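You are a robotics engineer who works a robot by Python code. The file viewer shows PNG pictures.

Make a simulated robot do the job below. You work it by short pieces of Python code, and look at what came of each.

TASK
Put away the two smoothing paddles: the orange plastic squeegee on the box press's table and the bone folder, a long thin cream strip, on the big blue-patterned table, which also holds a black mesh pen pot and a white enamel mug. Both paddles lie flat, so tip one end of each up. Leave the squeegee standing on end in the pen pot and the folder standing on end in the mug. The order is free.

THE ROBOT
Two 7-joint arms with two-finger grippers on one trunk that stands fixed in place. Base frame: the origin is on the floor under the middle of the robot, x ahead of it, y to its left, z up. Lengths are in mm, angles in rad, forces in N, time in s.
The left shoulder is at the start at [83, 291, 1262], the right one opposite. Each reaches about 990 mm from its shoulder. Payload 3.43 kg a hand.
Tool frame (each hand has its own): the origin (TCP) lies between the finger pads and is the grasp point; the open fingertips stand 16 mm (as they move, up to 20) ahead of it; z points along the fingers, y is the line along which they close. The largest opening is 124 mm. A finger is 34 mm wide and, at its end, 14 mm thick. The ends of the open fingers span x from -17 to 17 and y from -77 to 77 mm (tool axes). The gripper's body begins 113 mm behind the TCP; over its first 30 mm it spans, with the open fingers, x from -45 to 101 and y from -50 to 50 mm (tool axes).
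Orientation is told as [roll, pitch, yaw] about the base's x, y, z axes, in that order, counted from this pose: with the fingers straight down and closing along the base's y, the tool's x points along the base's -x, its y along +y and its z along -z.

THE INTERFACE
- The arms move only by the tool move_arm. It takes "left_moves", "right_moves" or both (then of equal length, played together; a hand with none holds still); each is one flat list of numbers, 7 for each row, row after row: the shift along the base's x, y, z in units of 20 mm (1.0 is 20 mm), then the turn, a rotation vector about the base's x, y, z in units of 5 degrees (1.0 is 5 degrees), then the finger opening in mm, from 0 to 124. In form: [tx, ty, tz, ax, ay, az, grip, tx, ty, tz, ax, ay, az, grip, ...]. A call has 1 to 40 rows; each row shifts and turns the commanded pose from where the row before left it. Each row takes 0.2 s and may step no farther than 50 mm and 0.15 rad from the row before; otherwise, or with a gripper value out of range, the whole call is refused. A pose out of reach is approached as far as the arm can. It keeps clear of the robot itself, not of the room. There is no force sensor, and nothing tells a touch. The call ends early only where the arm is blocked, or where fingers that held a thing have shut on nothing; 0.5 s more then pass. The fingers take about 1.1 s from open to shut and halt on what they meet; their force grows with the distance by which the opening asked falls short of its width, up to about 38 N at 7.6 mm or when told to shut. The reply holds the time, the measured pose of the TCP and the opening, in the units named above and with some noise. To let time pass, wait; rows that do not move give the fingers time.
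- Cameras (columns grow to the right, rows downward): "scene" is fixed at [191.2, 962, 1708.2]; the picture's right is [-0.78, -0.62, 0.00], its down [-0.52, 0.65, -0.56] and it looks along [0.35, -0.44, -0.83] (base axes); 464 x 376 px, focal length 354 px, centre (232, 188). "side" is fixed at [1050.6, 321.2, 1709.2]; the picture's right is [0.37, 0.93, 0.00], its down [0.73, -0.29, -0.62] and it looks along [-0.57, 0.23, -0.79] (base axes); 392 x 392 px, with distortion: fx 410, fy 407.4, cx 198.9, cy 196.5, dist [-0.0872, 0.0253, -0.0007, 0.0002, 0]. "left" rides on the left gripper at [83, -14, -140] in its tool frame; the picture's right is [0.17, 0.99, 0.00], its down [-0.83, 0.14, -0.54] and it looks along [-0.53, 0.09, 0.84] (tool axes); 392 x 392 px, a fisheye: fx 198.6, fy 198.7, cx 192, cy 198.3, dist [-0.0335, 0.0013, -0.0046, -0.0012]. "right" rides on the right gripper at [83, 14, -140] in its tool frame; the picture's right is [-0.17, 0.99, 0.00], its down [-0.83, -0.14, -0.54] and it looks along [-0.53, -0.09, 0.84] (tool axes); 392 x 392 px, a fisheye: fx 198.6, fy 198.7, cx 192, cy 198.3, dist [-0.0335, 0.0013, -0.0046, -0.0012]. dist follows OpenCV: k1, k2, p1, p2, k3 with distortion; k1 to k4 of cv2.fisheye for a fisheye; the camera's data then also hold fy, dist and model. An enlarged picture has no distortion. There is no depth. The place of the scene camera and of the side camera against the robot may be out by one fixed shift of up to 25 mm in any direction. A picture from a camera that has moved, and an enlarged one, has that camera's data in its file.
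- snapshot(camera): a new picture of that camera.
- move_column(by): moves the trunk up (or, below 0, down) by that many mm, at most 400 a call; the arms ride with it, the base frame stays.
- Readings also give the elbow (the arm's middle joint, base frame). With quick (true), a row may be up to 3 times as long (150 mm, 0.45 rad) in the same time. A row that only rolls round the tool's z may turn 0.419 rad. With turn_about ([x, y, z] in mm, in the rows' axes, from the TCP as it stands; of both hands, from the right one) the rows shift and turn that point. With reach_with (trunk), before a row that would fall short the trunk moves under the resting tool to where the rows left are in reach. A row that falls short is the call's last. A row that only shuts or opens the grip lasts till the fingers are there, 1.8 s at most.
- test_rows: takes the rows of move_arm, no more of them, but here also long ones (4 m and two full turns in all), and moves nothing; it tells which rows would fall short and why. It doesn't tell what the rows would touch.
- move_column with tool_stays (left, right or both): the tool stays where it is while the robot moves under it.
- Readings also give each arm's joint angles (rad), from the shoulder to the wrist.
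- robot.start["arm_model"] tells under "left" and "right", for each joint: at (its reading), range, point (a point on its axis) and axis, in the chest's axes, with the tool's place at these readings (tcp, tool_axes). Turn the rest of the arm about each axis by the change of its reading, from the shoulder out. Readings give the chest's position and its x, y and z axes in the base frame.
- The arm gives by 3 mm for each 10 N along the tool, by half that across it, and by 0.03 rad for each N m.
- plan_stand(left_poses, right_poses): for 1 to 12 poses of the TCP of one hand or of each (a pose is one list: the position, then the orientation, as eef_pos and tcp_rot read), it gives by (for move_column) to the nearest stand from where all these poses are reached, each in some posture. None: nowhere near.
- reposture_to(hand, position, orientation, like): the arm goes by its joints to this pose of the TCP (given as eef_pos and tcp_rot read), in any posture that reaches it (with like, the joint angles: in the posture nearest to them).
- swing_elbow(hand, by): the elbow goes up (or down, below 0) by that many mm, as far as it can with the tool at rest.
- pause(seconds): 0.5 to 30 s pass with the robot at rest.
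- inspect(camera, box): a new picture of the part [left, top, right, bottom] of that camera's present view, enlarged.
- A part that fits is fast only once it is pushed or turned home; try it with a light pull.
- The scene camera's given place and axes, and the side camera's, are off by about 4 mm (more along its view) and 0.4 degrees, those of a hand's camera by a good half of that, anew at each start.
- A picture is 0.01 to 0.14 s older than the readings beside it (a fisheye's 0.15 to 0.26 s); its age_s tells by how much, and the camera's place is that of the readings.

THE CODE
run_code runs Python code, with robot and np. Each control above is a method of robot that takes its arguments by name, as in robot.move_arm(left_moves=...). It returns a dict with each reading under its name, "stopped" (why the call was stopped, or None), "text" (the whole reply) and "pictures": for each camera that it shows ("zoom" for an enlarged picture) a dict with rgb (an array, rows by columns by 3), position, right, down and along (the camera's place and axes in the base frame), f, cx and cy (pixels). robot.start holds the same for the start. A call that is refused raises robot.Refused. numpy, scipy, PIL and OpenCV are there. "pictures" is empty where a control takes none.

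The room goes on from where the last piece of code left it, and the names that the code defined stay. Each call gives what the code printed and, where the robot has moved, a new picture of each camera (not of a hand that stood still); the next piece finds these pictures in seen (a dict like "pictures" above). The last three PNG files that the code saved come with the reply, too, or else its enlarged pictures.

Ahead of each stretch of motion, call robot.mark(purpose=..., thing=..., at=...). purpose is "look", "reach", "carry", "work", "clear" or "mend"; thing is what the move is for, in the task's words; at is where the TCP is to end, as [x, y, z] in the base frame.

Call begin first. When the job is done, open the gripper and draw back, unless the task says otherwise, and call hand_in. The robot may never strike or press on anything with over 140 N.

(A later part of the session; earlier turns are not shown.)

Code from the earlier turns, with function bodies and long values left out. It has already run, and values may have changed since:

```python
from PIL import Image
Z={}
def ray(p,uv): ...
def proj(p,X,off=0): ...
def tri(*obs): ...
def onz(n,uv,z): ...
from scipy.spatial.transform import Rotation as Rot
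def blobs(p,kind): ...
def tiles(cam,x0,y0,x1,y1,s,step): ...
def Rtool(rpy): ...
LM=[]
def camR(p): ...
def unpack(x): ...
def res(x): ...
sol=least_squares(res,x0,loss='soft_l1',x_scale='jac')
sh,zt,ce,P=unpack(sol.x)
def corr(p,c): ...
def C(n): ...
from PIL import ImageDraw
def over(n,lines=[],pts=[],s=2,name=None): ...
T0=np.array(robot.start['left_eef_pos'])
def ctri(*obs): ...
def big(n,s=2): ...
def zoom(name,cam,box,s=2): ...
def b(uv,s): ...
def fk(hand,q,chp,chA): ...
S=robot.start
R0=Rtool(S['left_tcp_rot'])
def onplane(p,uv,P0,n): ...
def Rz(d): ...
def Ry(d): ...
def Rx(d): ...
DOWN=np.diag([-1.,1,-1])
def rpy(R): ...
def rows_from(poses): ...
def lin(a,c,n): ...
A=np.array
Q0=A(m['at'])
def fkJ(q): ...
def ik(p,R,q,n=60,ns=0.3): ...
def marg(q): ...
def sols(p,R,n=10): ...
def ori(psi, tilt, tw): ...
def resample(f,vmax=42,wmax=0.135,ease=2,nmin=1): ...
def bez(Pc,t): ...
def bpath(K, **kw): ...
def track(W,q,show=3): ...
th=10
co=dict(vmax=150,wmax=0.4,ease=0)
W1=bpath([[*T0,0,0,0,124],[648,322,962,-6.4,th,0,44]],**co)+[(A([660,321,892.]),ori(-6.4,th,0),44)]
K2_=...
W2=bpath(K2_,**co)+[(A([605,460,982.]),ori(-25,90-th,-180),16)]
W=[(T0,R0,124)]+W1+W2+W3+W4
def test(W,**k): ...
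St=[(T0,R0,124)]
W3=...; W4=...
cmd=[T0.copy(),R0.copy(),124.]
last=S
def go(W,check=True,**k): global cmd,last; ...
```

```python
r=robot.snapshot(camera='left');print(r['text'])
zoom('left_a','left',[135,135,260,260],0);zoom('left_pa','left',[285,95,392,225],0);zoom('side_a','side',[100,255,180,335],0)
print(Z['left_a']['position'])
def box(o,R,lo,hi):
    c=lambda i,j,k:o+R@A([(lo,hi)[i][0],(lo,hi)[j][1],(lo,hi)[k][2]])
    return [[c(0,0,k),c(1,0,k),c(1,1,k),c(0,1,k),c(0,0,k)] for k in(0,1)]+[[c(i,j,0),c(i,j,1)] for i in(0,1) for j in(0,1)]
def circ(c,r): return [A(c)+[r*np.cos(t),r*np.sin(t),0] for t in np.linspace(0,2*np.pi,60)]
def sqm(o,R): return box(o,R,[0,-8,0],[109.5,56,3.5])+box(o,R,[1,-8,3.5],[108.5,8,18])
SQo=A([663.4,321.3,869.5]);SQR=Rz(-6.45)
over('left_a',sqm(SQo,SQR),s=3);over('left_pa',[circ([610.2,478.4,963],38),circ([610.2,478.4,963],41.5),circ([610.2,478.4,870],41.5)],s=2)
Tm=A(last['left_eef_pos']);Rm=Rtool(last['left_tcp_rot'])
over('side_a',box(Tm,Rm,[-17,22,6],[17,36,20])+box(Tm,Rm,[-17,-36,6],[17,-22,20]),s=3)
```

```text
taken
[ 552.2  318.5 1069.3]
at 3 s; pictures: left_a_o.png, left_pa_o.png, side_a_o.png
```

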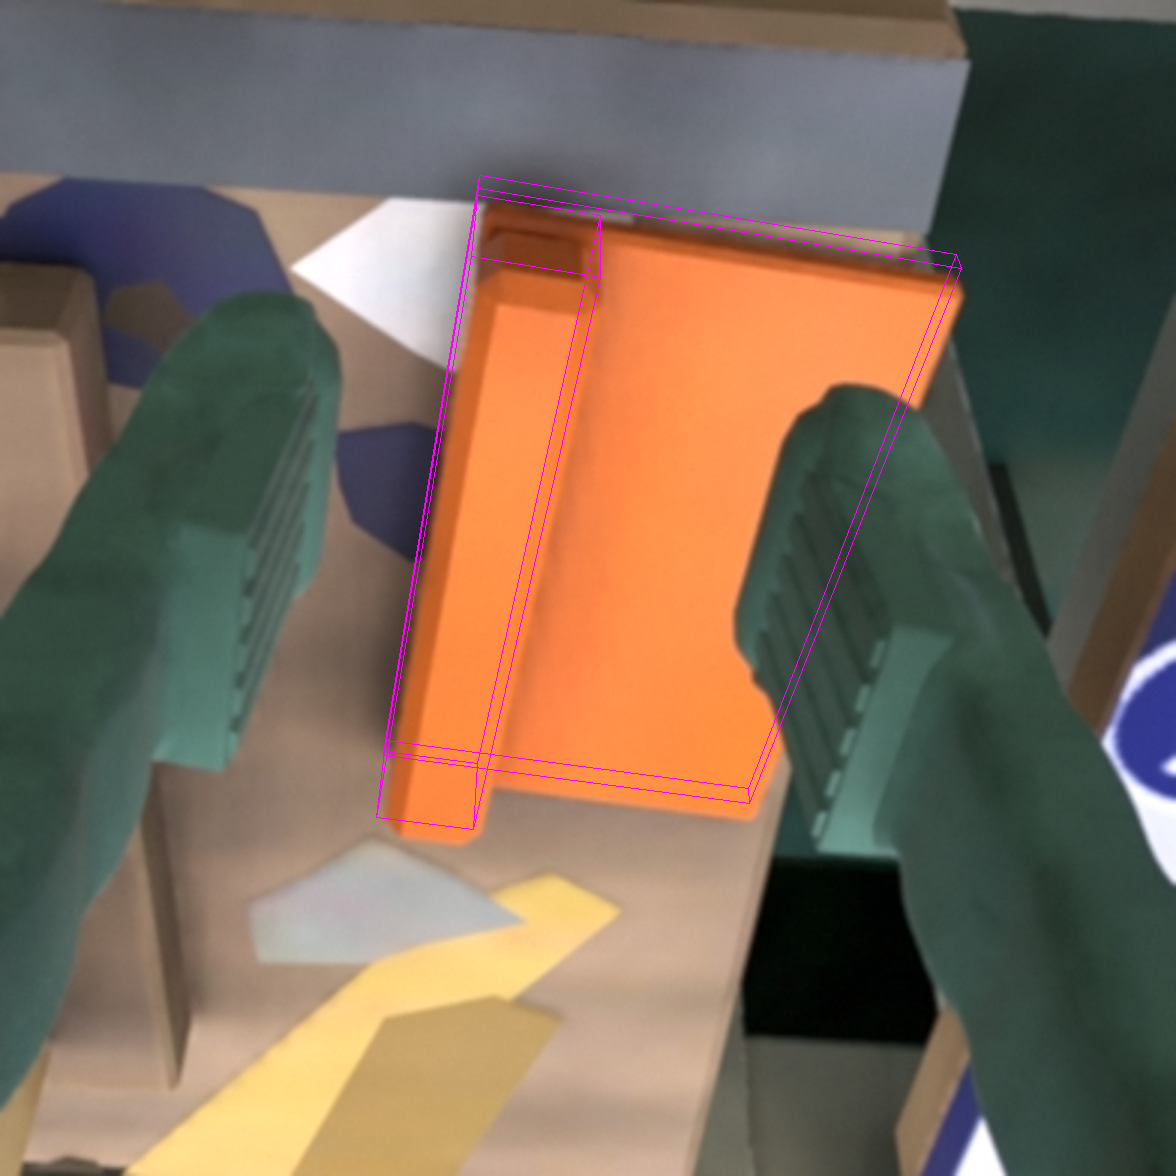

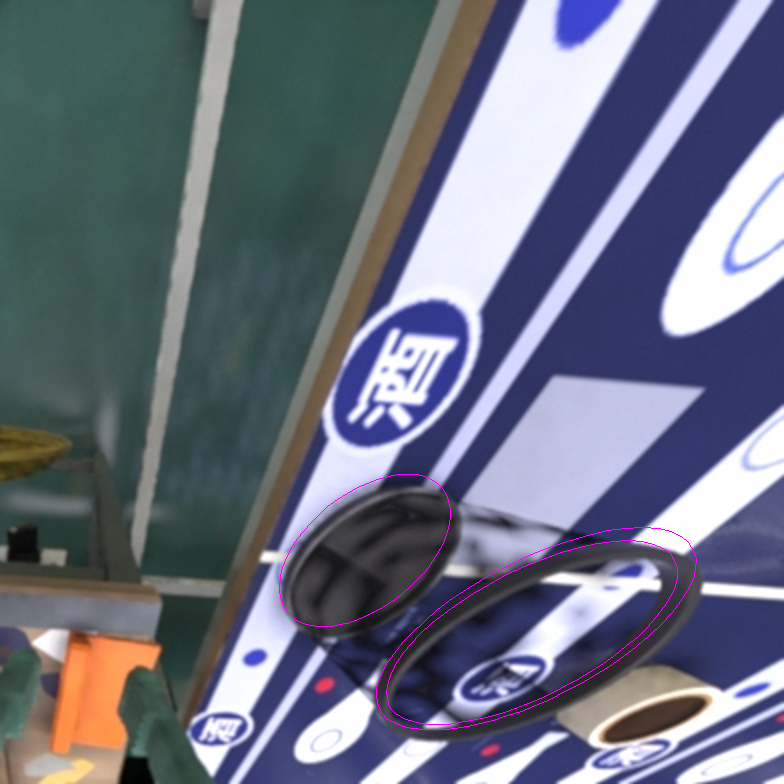

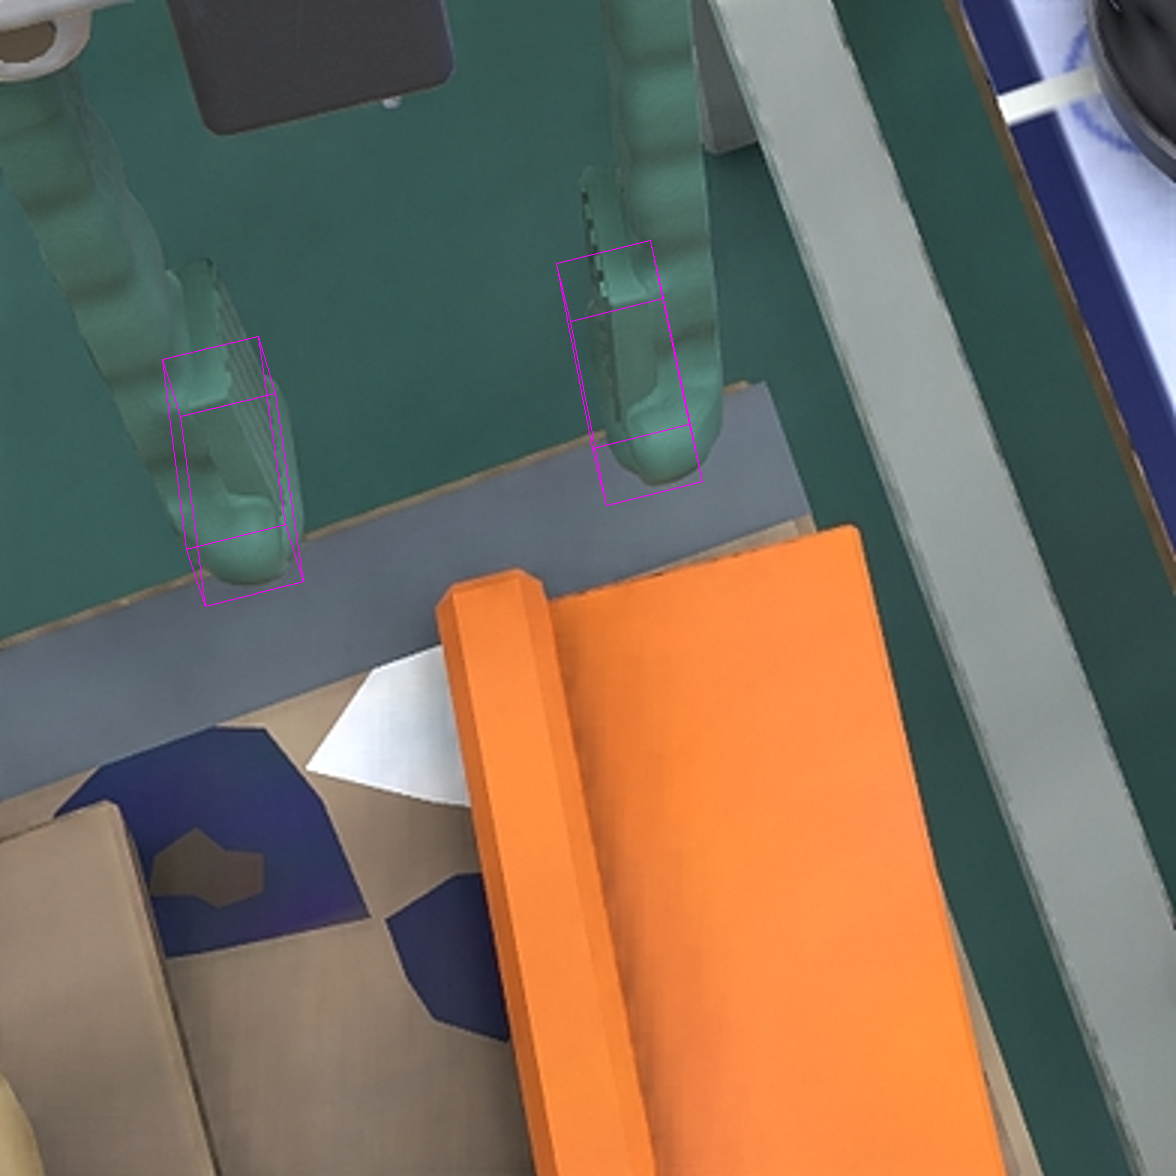

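```python
for i in range(4):
    p=robot.snapshot(camera='left')['pictures']['left'];print(p['position'],p['along'].round(4).tolist(),p['right'].round(4).tolist())
print('move pic',{k:v['position'] for k,v in last['pictures'].items()}, seen['left']['position'] if 'left' in seen else None)
print('cam in tool',Rm.T@(p['position']-Tm),R0.T@(S['pictures']['left']['position']-T0))
print((Rm.T@camR(p)).round(4).tolist(),(R0.T@camR(S['pictures']['left'])).round(4).tolist())
print('fk',fk('left',last['left_joint angles'],last['chest position'],last['chest axes'])[0])
# landmarks seen from here
def find_dots(cam,tag):
    full=corr(robot.snapshot(camera=cam)['pictures'][cam],cam);out=[]
    for i,(k,L) in enumerate(LM):
        X=np.r_[P[i],zt]
        dd=X-full['position']
        if dd@full['along']/np.linalg.norm(dd)<0.55: continue
        u,v=proj(full,X)[0]
        if not(10<u<382 and 10<v<382): continue
        x0=int(np.clip(u-33,0,326));y0=int(np.clip(v-33,0,326))
        try: p=robot.inspect(camera=cam,box=[x0,y0,x0+66,y0+66])['pictures']['zoom']
        except robot.Refused: continue
        c=[(np.linalg.norm(onz(corr(p,cam),(a,b_),zt)-X),a,b_,ar) for a,b_,ar in blobs(p,k)]
        if c and min(c)[0]<12:
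            _,a,b_,ar=min(c);R=camR(p)
            out.append((tag,A(p['position']),R,R.T@ray(p,(a,b_))[1],i));print(k,X,onz(corr(p,cam),(a,b_),zt)-X,ar)
    return out
sh,zt,ce,P=unpack(sol.x)
OB_a=find_dots('left','left_a')
for l,s in [((291,268),(58,403)),((962,290),(722,110)),((754,819),(908,938)),((497,305),(232,182)),((571,314),(314,163)),((404,838),(381,1008))]:
    print(ctri(('left_a',b(l,3)),('side_sq2',b(s,3))))
for l,s,c in [((526,920),(587,659),(92,187)),((373,839),(528,643),(244,161)),((621,911),(614,639),(60,240))]:
    print(ctri(('left_a',b(l,3)),('side_pr',b(s,2))))
```

```text
[ 552.2  318.5 1069.3] [0.6771, 0.0194, -0.7357] [-0.0557, 0.9981, -0.025]
[ 552.2  318.5 1069.3] [0.6771, 0.0194, -0.7357] [-0.0557, 0.9981, -0.025]
[ 552.2  318.5 1069.3] [0.6771, 0.0194, -0.7357] [-0.0557, 0.9981, -0.025]
[ 552.2  318.5 1069.3] [0.6771, 0.0194, -0.7357] [-0.0557, 0.9981, -0.025]
move pic {} [ 552.2  318.5 1069.3]
cam in tool [  80.7  -12.9 -140.6] [  82.7  -14.1 -142.9]
[[0.1668, -0.8304, -0.5317], [0.986, 0.1403, 0.0902], [-0.0003, -0.5393, 0.8421]] [[0.1669, -0.8306, -0.5313], [0.986, 0.1408, 0.0895], [0.0005, -0.5388, 0.8424]]
fk [656.4 321.8 946.6]
blue [675.5 446.4 869.3] [3.7 1.6 0. ] 2176
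blue [821.2 631.8 869.3] [5.1 3.2 0. ] 253
red [695.6 508.4 869.3] [4.1 2.1 0. ] 711
red [756.1 693.6 869.3] [4.8 3.9 0. ] 149
(array([676.4, 288.3, 872.3]), array([0.6, 0.6]))
(array([671.1, 376.8, 876. ]), array([0.1, 0.1]))
(array([779.3, 364.9, 875.7]), array([0.4, 0.4]))
(array([666.2, 316.3, 893.6]), array([0.4, 0.4]))
(array([667.3, 325.9, 893. ]), array([0.2, 0.2]))
(array([770.1, 305.2, 891.6]), array([0.8, 0.8]))
(array([816.3, 327.4, 872.2]), array([0.3, 0.3]))
(array([795.7, 299. , 871.5]), array([0.1, 0.1]))
(array([811.6, 344.9, 872.5]), array([0.4, 0.4]))
at 3 s; pictures: 107_zoom.png, 108_zoom.png, 109_zoom.png
```

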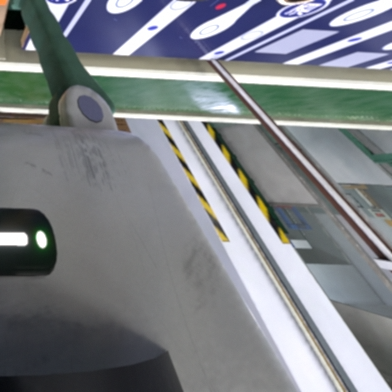

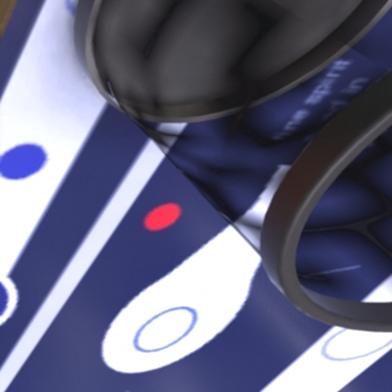

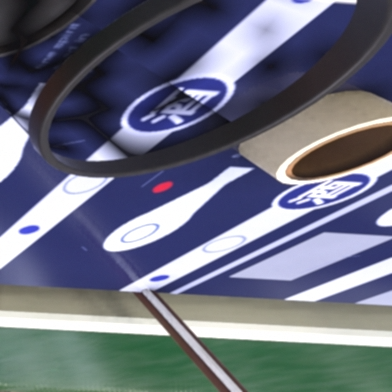

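```python
zoom('scene_a','scene',[203,82,277,142],0)
def crop(n,boxx,s,name=None,lines=[],pts=[]):
    p=C(n);im=Image.fromarray(p['rgb']).crop(boxx);im=im.resize((im.width*s,im.height*s),Image.BICUBIC);d=ImageDraw.Draw(im)
    f=lambda X:(proj(p,A(X))-A(boxx[:2])+0.5)*s-0.5
    for L in lines: d.line([tuple(a) for a in f(L)],fill=(255,0,255),width=1)
    for X in pts:
        u,v=f(X)[0];d.ellipse([u-2,v-2,u+2,v+2],fill=(255,0,0))
    im.save((name or n+'_c')+'.png')
def sph(n,c,r):
    o=C(n)['position'];d=(c-o)/np.linalg.norm(c-o);a=np.cross(d,[0,0,1.]);a/=np.linalg.norm(a);b_=np.cross(d,a)
    return [c+r*(a*np.cos(t)+b_*np.sin(t)) for t in np.linspace(0,2*np.pi,40)]
def tips(n,T,R,g):
    y=g/2+7.3;z=-105+np.sqrt(118.3**2-(y-38)**2)
    return [sph(n,T+R@A([sx*10,sy*y,z]),7) for sx in(-1,1) for sy in(-1,1)]
Tb=A([657,321.3,945.])
crop('scene_a',(150,90,400,330),4,lines=tips('scene_a',Tb,Rm,44))
crop('side_a',(20,40,270,240),4,lines=tips('side_a',Tb,Rm,44))
Tc=Z['left_a']['position']-Rm@A([83,-14,-140.])
crop('left_a',(20,60,380,320),3,lines=tips('left_a',Tc,Rm,44))
```

```text
at 3 s; pictures: scene_a_c.png, side_a_c.png, left_a_c.png
```

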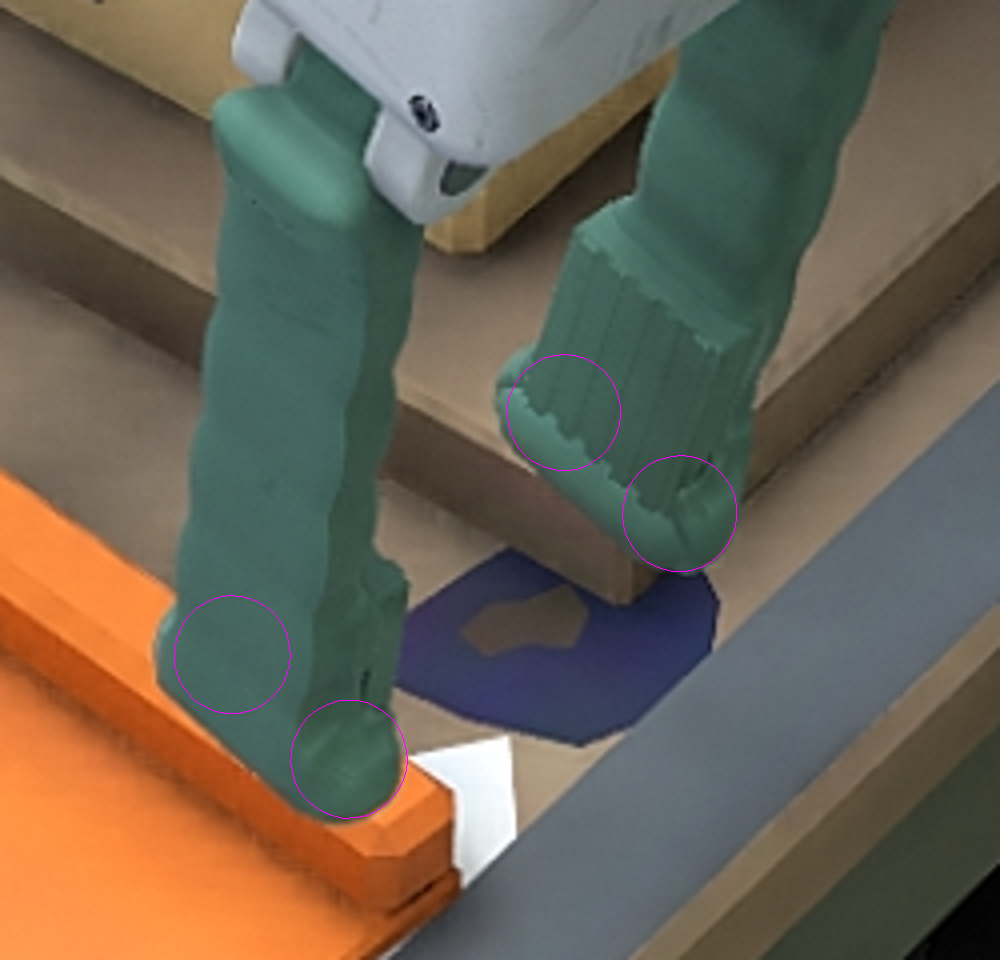

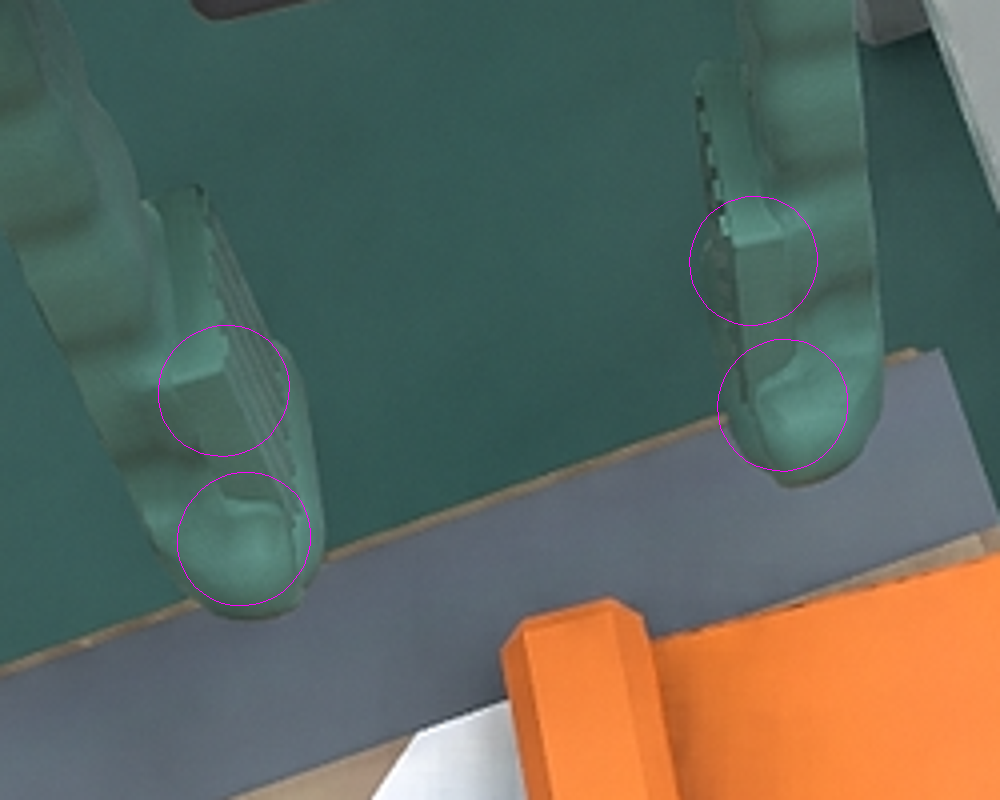

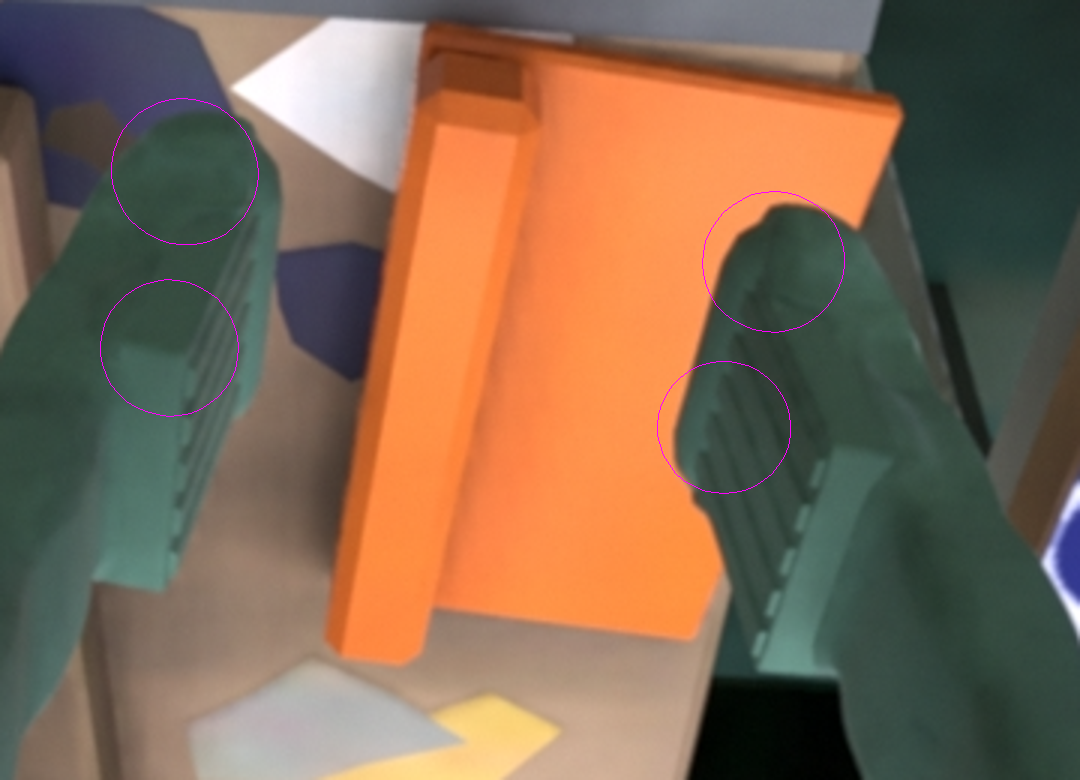

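```python
def bc(uv,boxx,s): u,v=b(uv,s);return (u+boxx[0],v+boxx[1])
for a,c in [((366,855),(314,163)),((446,786),(232,182))]:
    print(ctri(('scene_a',bc(a,(150,90),4)),('side_sq2',b(c,3))))
OFF=A([1.5,0.3,3.0])  # fixed-camera frame minus commanded
Rg=ori(-6.4,10,0);pg=A([665.6,321.1,892.7])-OFF
robot.mark(purpose='reach',thing='orange plastic squeegee',at=[665,321,893])
r=go(bpath([[*cmd[0],-6.4,10,0,44],[*pg,-6.4,10,0,30]],vmax=20,ease=1))
zoom('scene_b','scene',[203,92,277,152],0);zoom('side_b','side',[110,270,176,336],0);zoom('left_b','left',[135,135,260,260],2)
crop('scene_b',(100,90,350,330),4,lines=tips('scene_b',pg+OFF,Rg,30))
crop('side_b',(0,40,300,320),3,lines=tips('side_b',pg+OFF,Rg,30))
```

```text
(array([665.3, 327.4, 886.8]), array([1.6, 1.6]))
(array([664. , 315.7, 889.5]), array([0.3, 0.3]))
4 rows; stopped: None
time: 4.5
left_eef_pos: [664.3, 320.2, 894.1]
left_tcp_rot: [0.005, -0.173, -0.111]
left_gripper_width: 29.6
left_joint angles: [-0.808, 2.545, 0.974, 1.539, -1.005, 0.084, 2.409]
left_elbow: [411.2, 484.3, 1322.7]
right_eef_pos: [431.8, 35.5, 1194.3]
right_tcp_rot: [0.001, 0.002, 0.001]
right_gripper_width: 124.0
right_joint angles: [2.782, -0.028, -1.587, 1.66, -1.461, 0.684, -2.991]
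right_elbow: [379.6, -248.4, 1508.0]
left joints allow a turn about the tool's z of: [5.411, -0.698]
trunk travel left (down, up): [-418.0, 172.0]
chest position: [65.0, 0.8, 1272.0]
chest axes: [[0.8678, 0.0, -0.4968], [0.0, 1.0, 0.0], [0.4968, 0.0, 0.8678]]
err [ 0.2 -0.6  4.4] [0.3 0.1 0.1]
at 5 s; pictures: scene, left, side, left_b.png, scene_b_c.png, side_b_c.png
```

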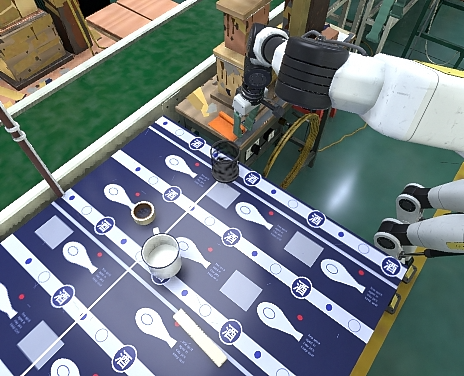

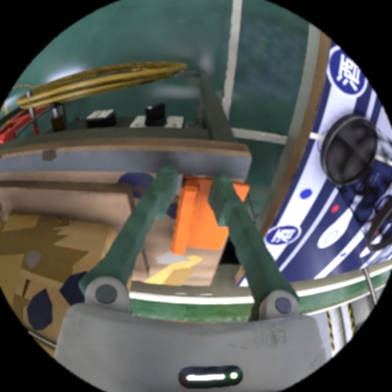

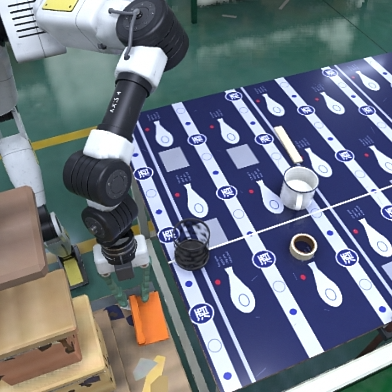

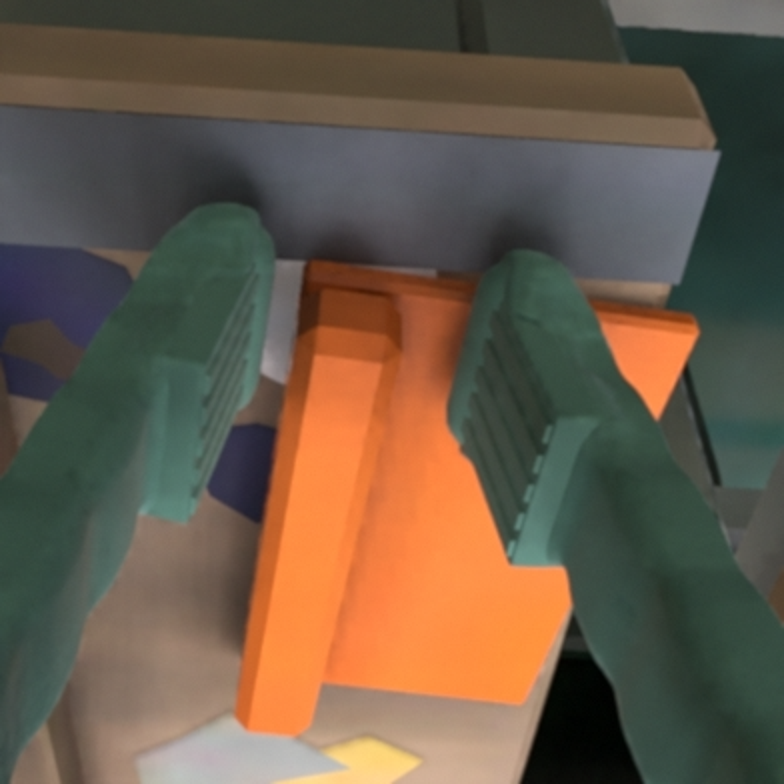

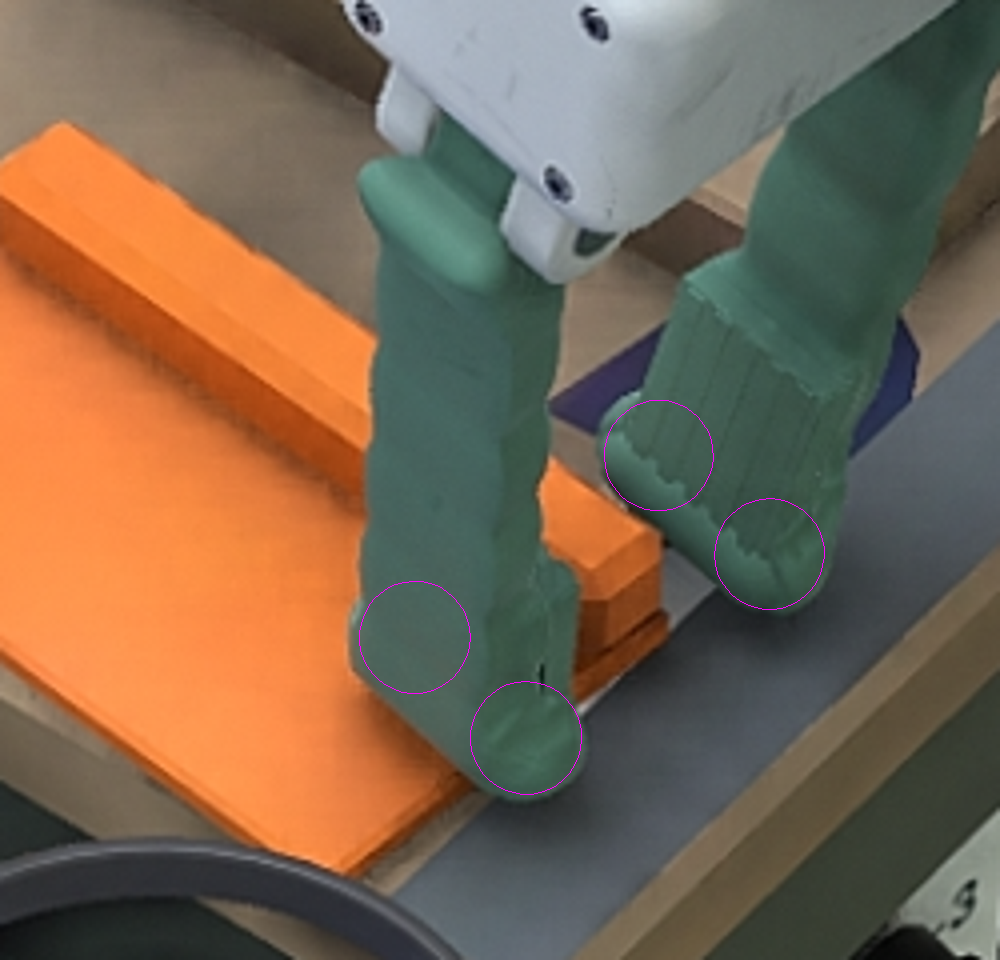

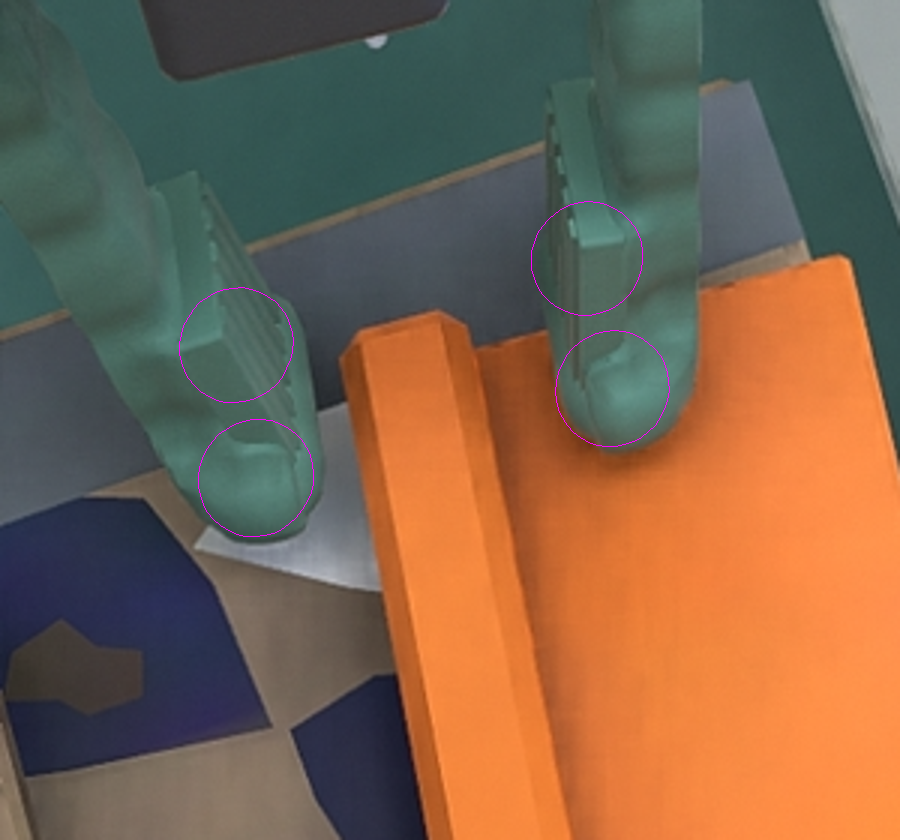

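```python
r=go([(cmd[0],cmd[1],0.)],check=False)
zoom('left_c','left',[135,135,260,260],2)
if 9<r['left_gripper_width']<20:
    robot.mark(purpose='carry',thing='orange plastic squeegee',at=[610,500,982])
    r=go(bpath([[*pg,-6.4,10,0,0],[*(pg+[-4,3,50]),-6.4,10,0,0]],vmax=30,ease=1))
    zoom('left_d','left',[135,135,260,260],2)
    zoom('scene_d','scene',[195,85,269,145],2)
```

```text
1 rows; stopped: None
time: 5.3
left_eef_pos: [665.1, 320.5, 893.1]
left_tcp_rot: [0.003, -0.18, -0.11]
left_gripper_width: 16.2
left_joint angles: [-0.808, 2.538, 0.974, 1.546, -0.998, 0.075, 2.41]
left_elbow: [409.6, 489.1, 1321.2]
right_eef_pos: [431.8, 35.5, 1194.4]
right_tcp_rot: [0.001, 0.002, 0.001]
right_gripper_width: 124.0
right_joint angles: [2.782, -0.028, -1.587, 1.66, -1.461, 0.684, -2.991]
right_elbow: [379.2, -247.4, 1505.8]
left joints allow a turn about the tool's z of: [5.411, -0.698]
trunk travel left (down, up): [-418.0, 172.0]
chest position: [65.0, 0.8, 1271.9]
chest axes: [[0.8678, 0.0001, -0.4969], [0.0, 1.0, 0.0001], [0.4969, -0.0001, 0.8678]]
err [ 1.  -0.3  3.4] [ 0.1 -0.3  0.1]
3 rows; stopped: None
time: 6.4
left_eef_pos: [658.8, 326.3, 940.7]
left_tcp_rot: [-0.002, -0.178, -0.112]
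left_gripper_width: 16.2
left_joint angles: [-0.714, 2.508, 0.984, 1.599, -1.059, 0.127, 2.423]
left_elbow: [395.0, 496.6, 1350.6]
right_eef_pos: [432.1, 35.8, 1194.3]
right_tcp_rot: [0.001, 0.002, 0.001]
right_gripper_width: 124.0
right_joint angles: [2.782, -0.028, -1.587, 1.66, -1.461, 0.684, -2.991]
right_elbow: [379.2, -247.4, 1505.8]
left joints allow a turn about the tool's z of: [5.411, -0.698]
trunk travel left (down, up): [-418.0, 172.0]
chest position: [65.4, 1.1, 1271.9]
chest axes: [[0.8677, -0.0001, -0.4972], [0.0, 1.0, -0.0001], [0.4972, 0.0001, 0.8677]]
err [-1.3  2.5  1. ] [-0.1 -0.2 -0. ]
at 6 s; pictures: scene, left, side, left_c.png, left_d.png, scene_d.png
```

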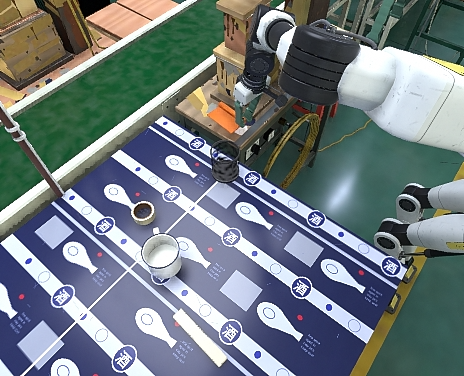

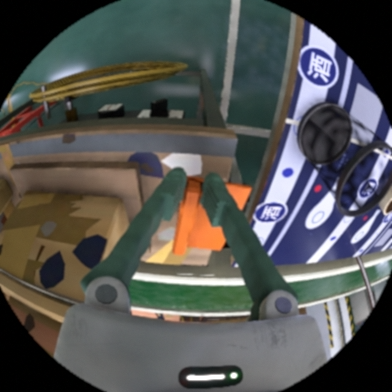

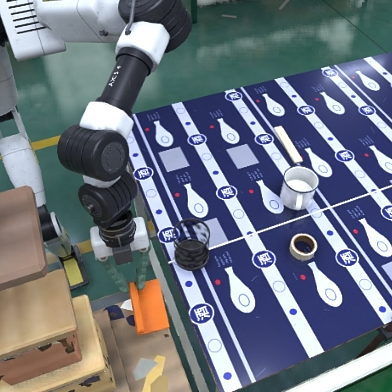

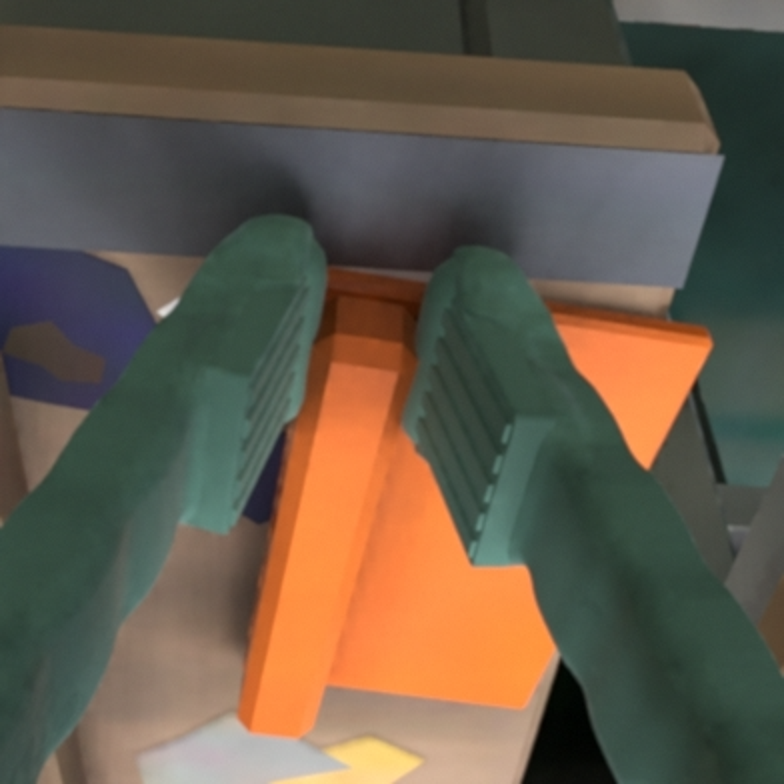

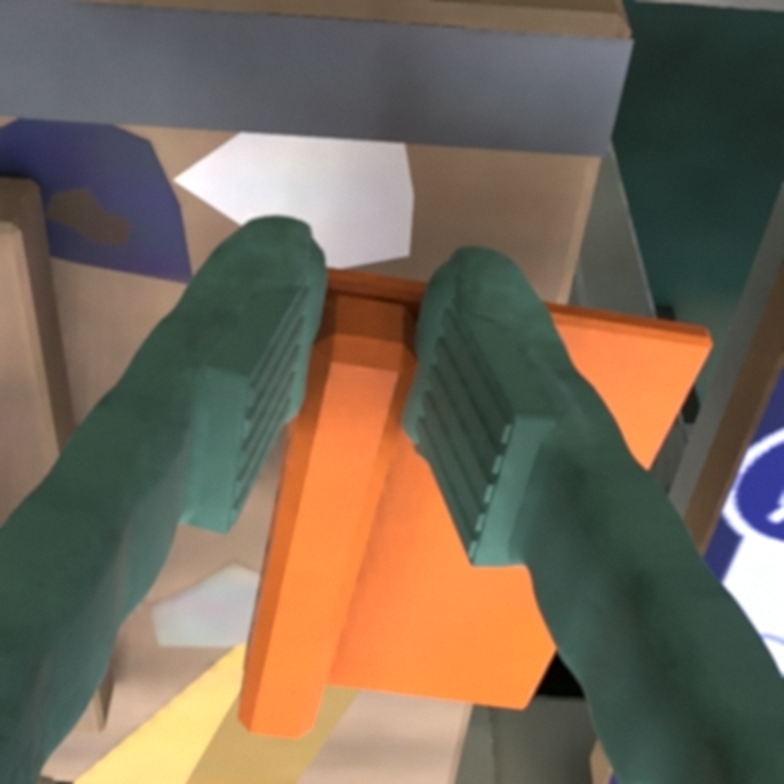

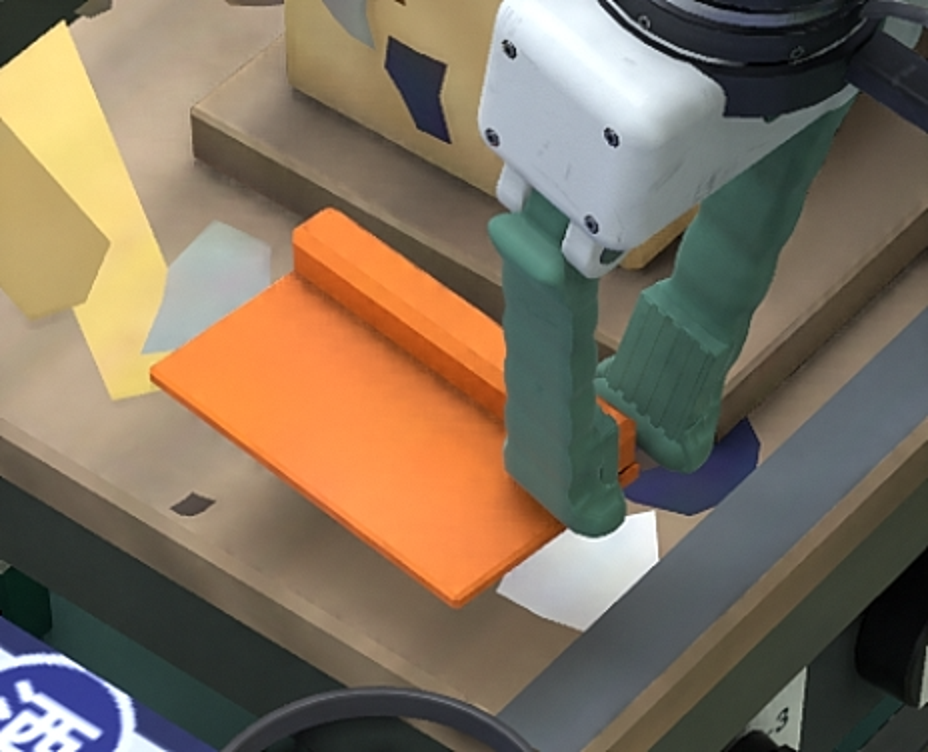

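```python
zoom('side_d','side',[113,272,179,338],0)
def tcp_est(r):
    a=A(r['left_eef_pos']);f=fk('left',r['left_joint angles'],A(r['chest position'])*[1,0,1],r['chest axes'])[0]
    return (a+f)/2
Td=tcp_est(last);Rd=Rtool(last['left_tcp_rot']);print(Td)
def fitsq(views,o,R,edgeonly=True):
    pass
So=A([663.6,322.5,869.5])+(Td-A([665,320.7,893.5]));SR=Rz(-7.5)
over('side_d',sqm(So,SR),s=3);over('scene_d',sqm(So,SR),s=2)
zoom('scene_p2','scene',[195,133,261,187],0)
PC=A([610.2,478.4])
potl=[circ([*PC,964],38),circ([*PC,964],41.3),circ([*PC,869.5],41.3)]
over('scene_p2',potl,s=2);over('side_p',potl,s=2)
a=Image.open('scene_p2_o.png');c=Image.open('side_p_o.png');im=Image.new('RGB',(a.width+c.width,784));im.paste(a,(0,0));im.paste(c,(a.width,0))
import os;os.remove('scene_p2_o.png');os.remove('side_p_o.png');im.save('pot.png')
```

```text
[658.8 326.  941.3]
at 6 s; pictures: side_d_o.png, scene_d_o.png, pot.png
```

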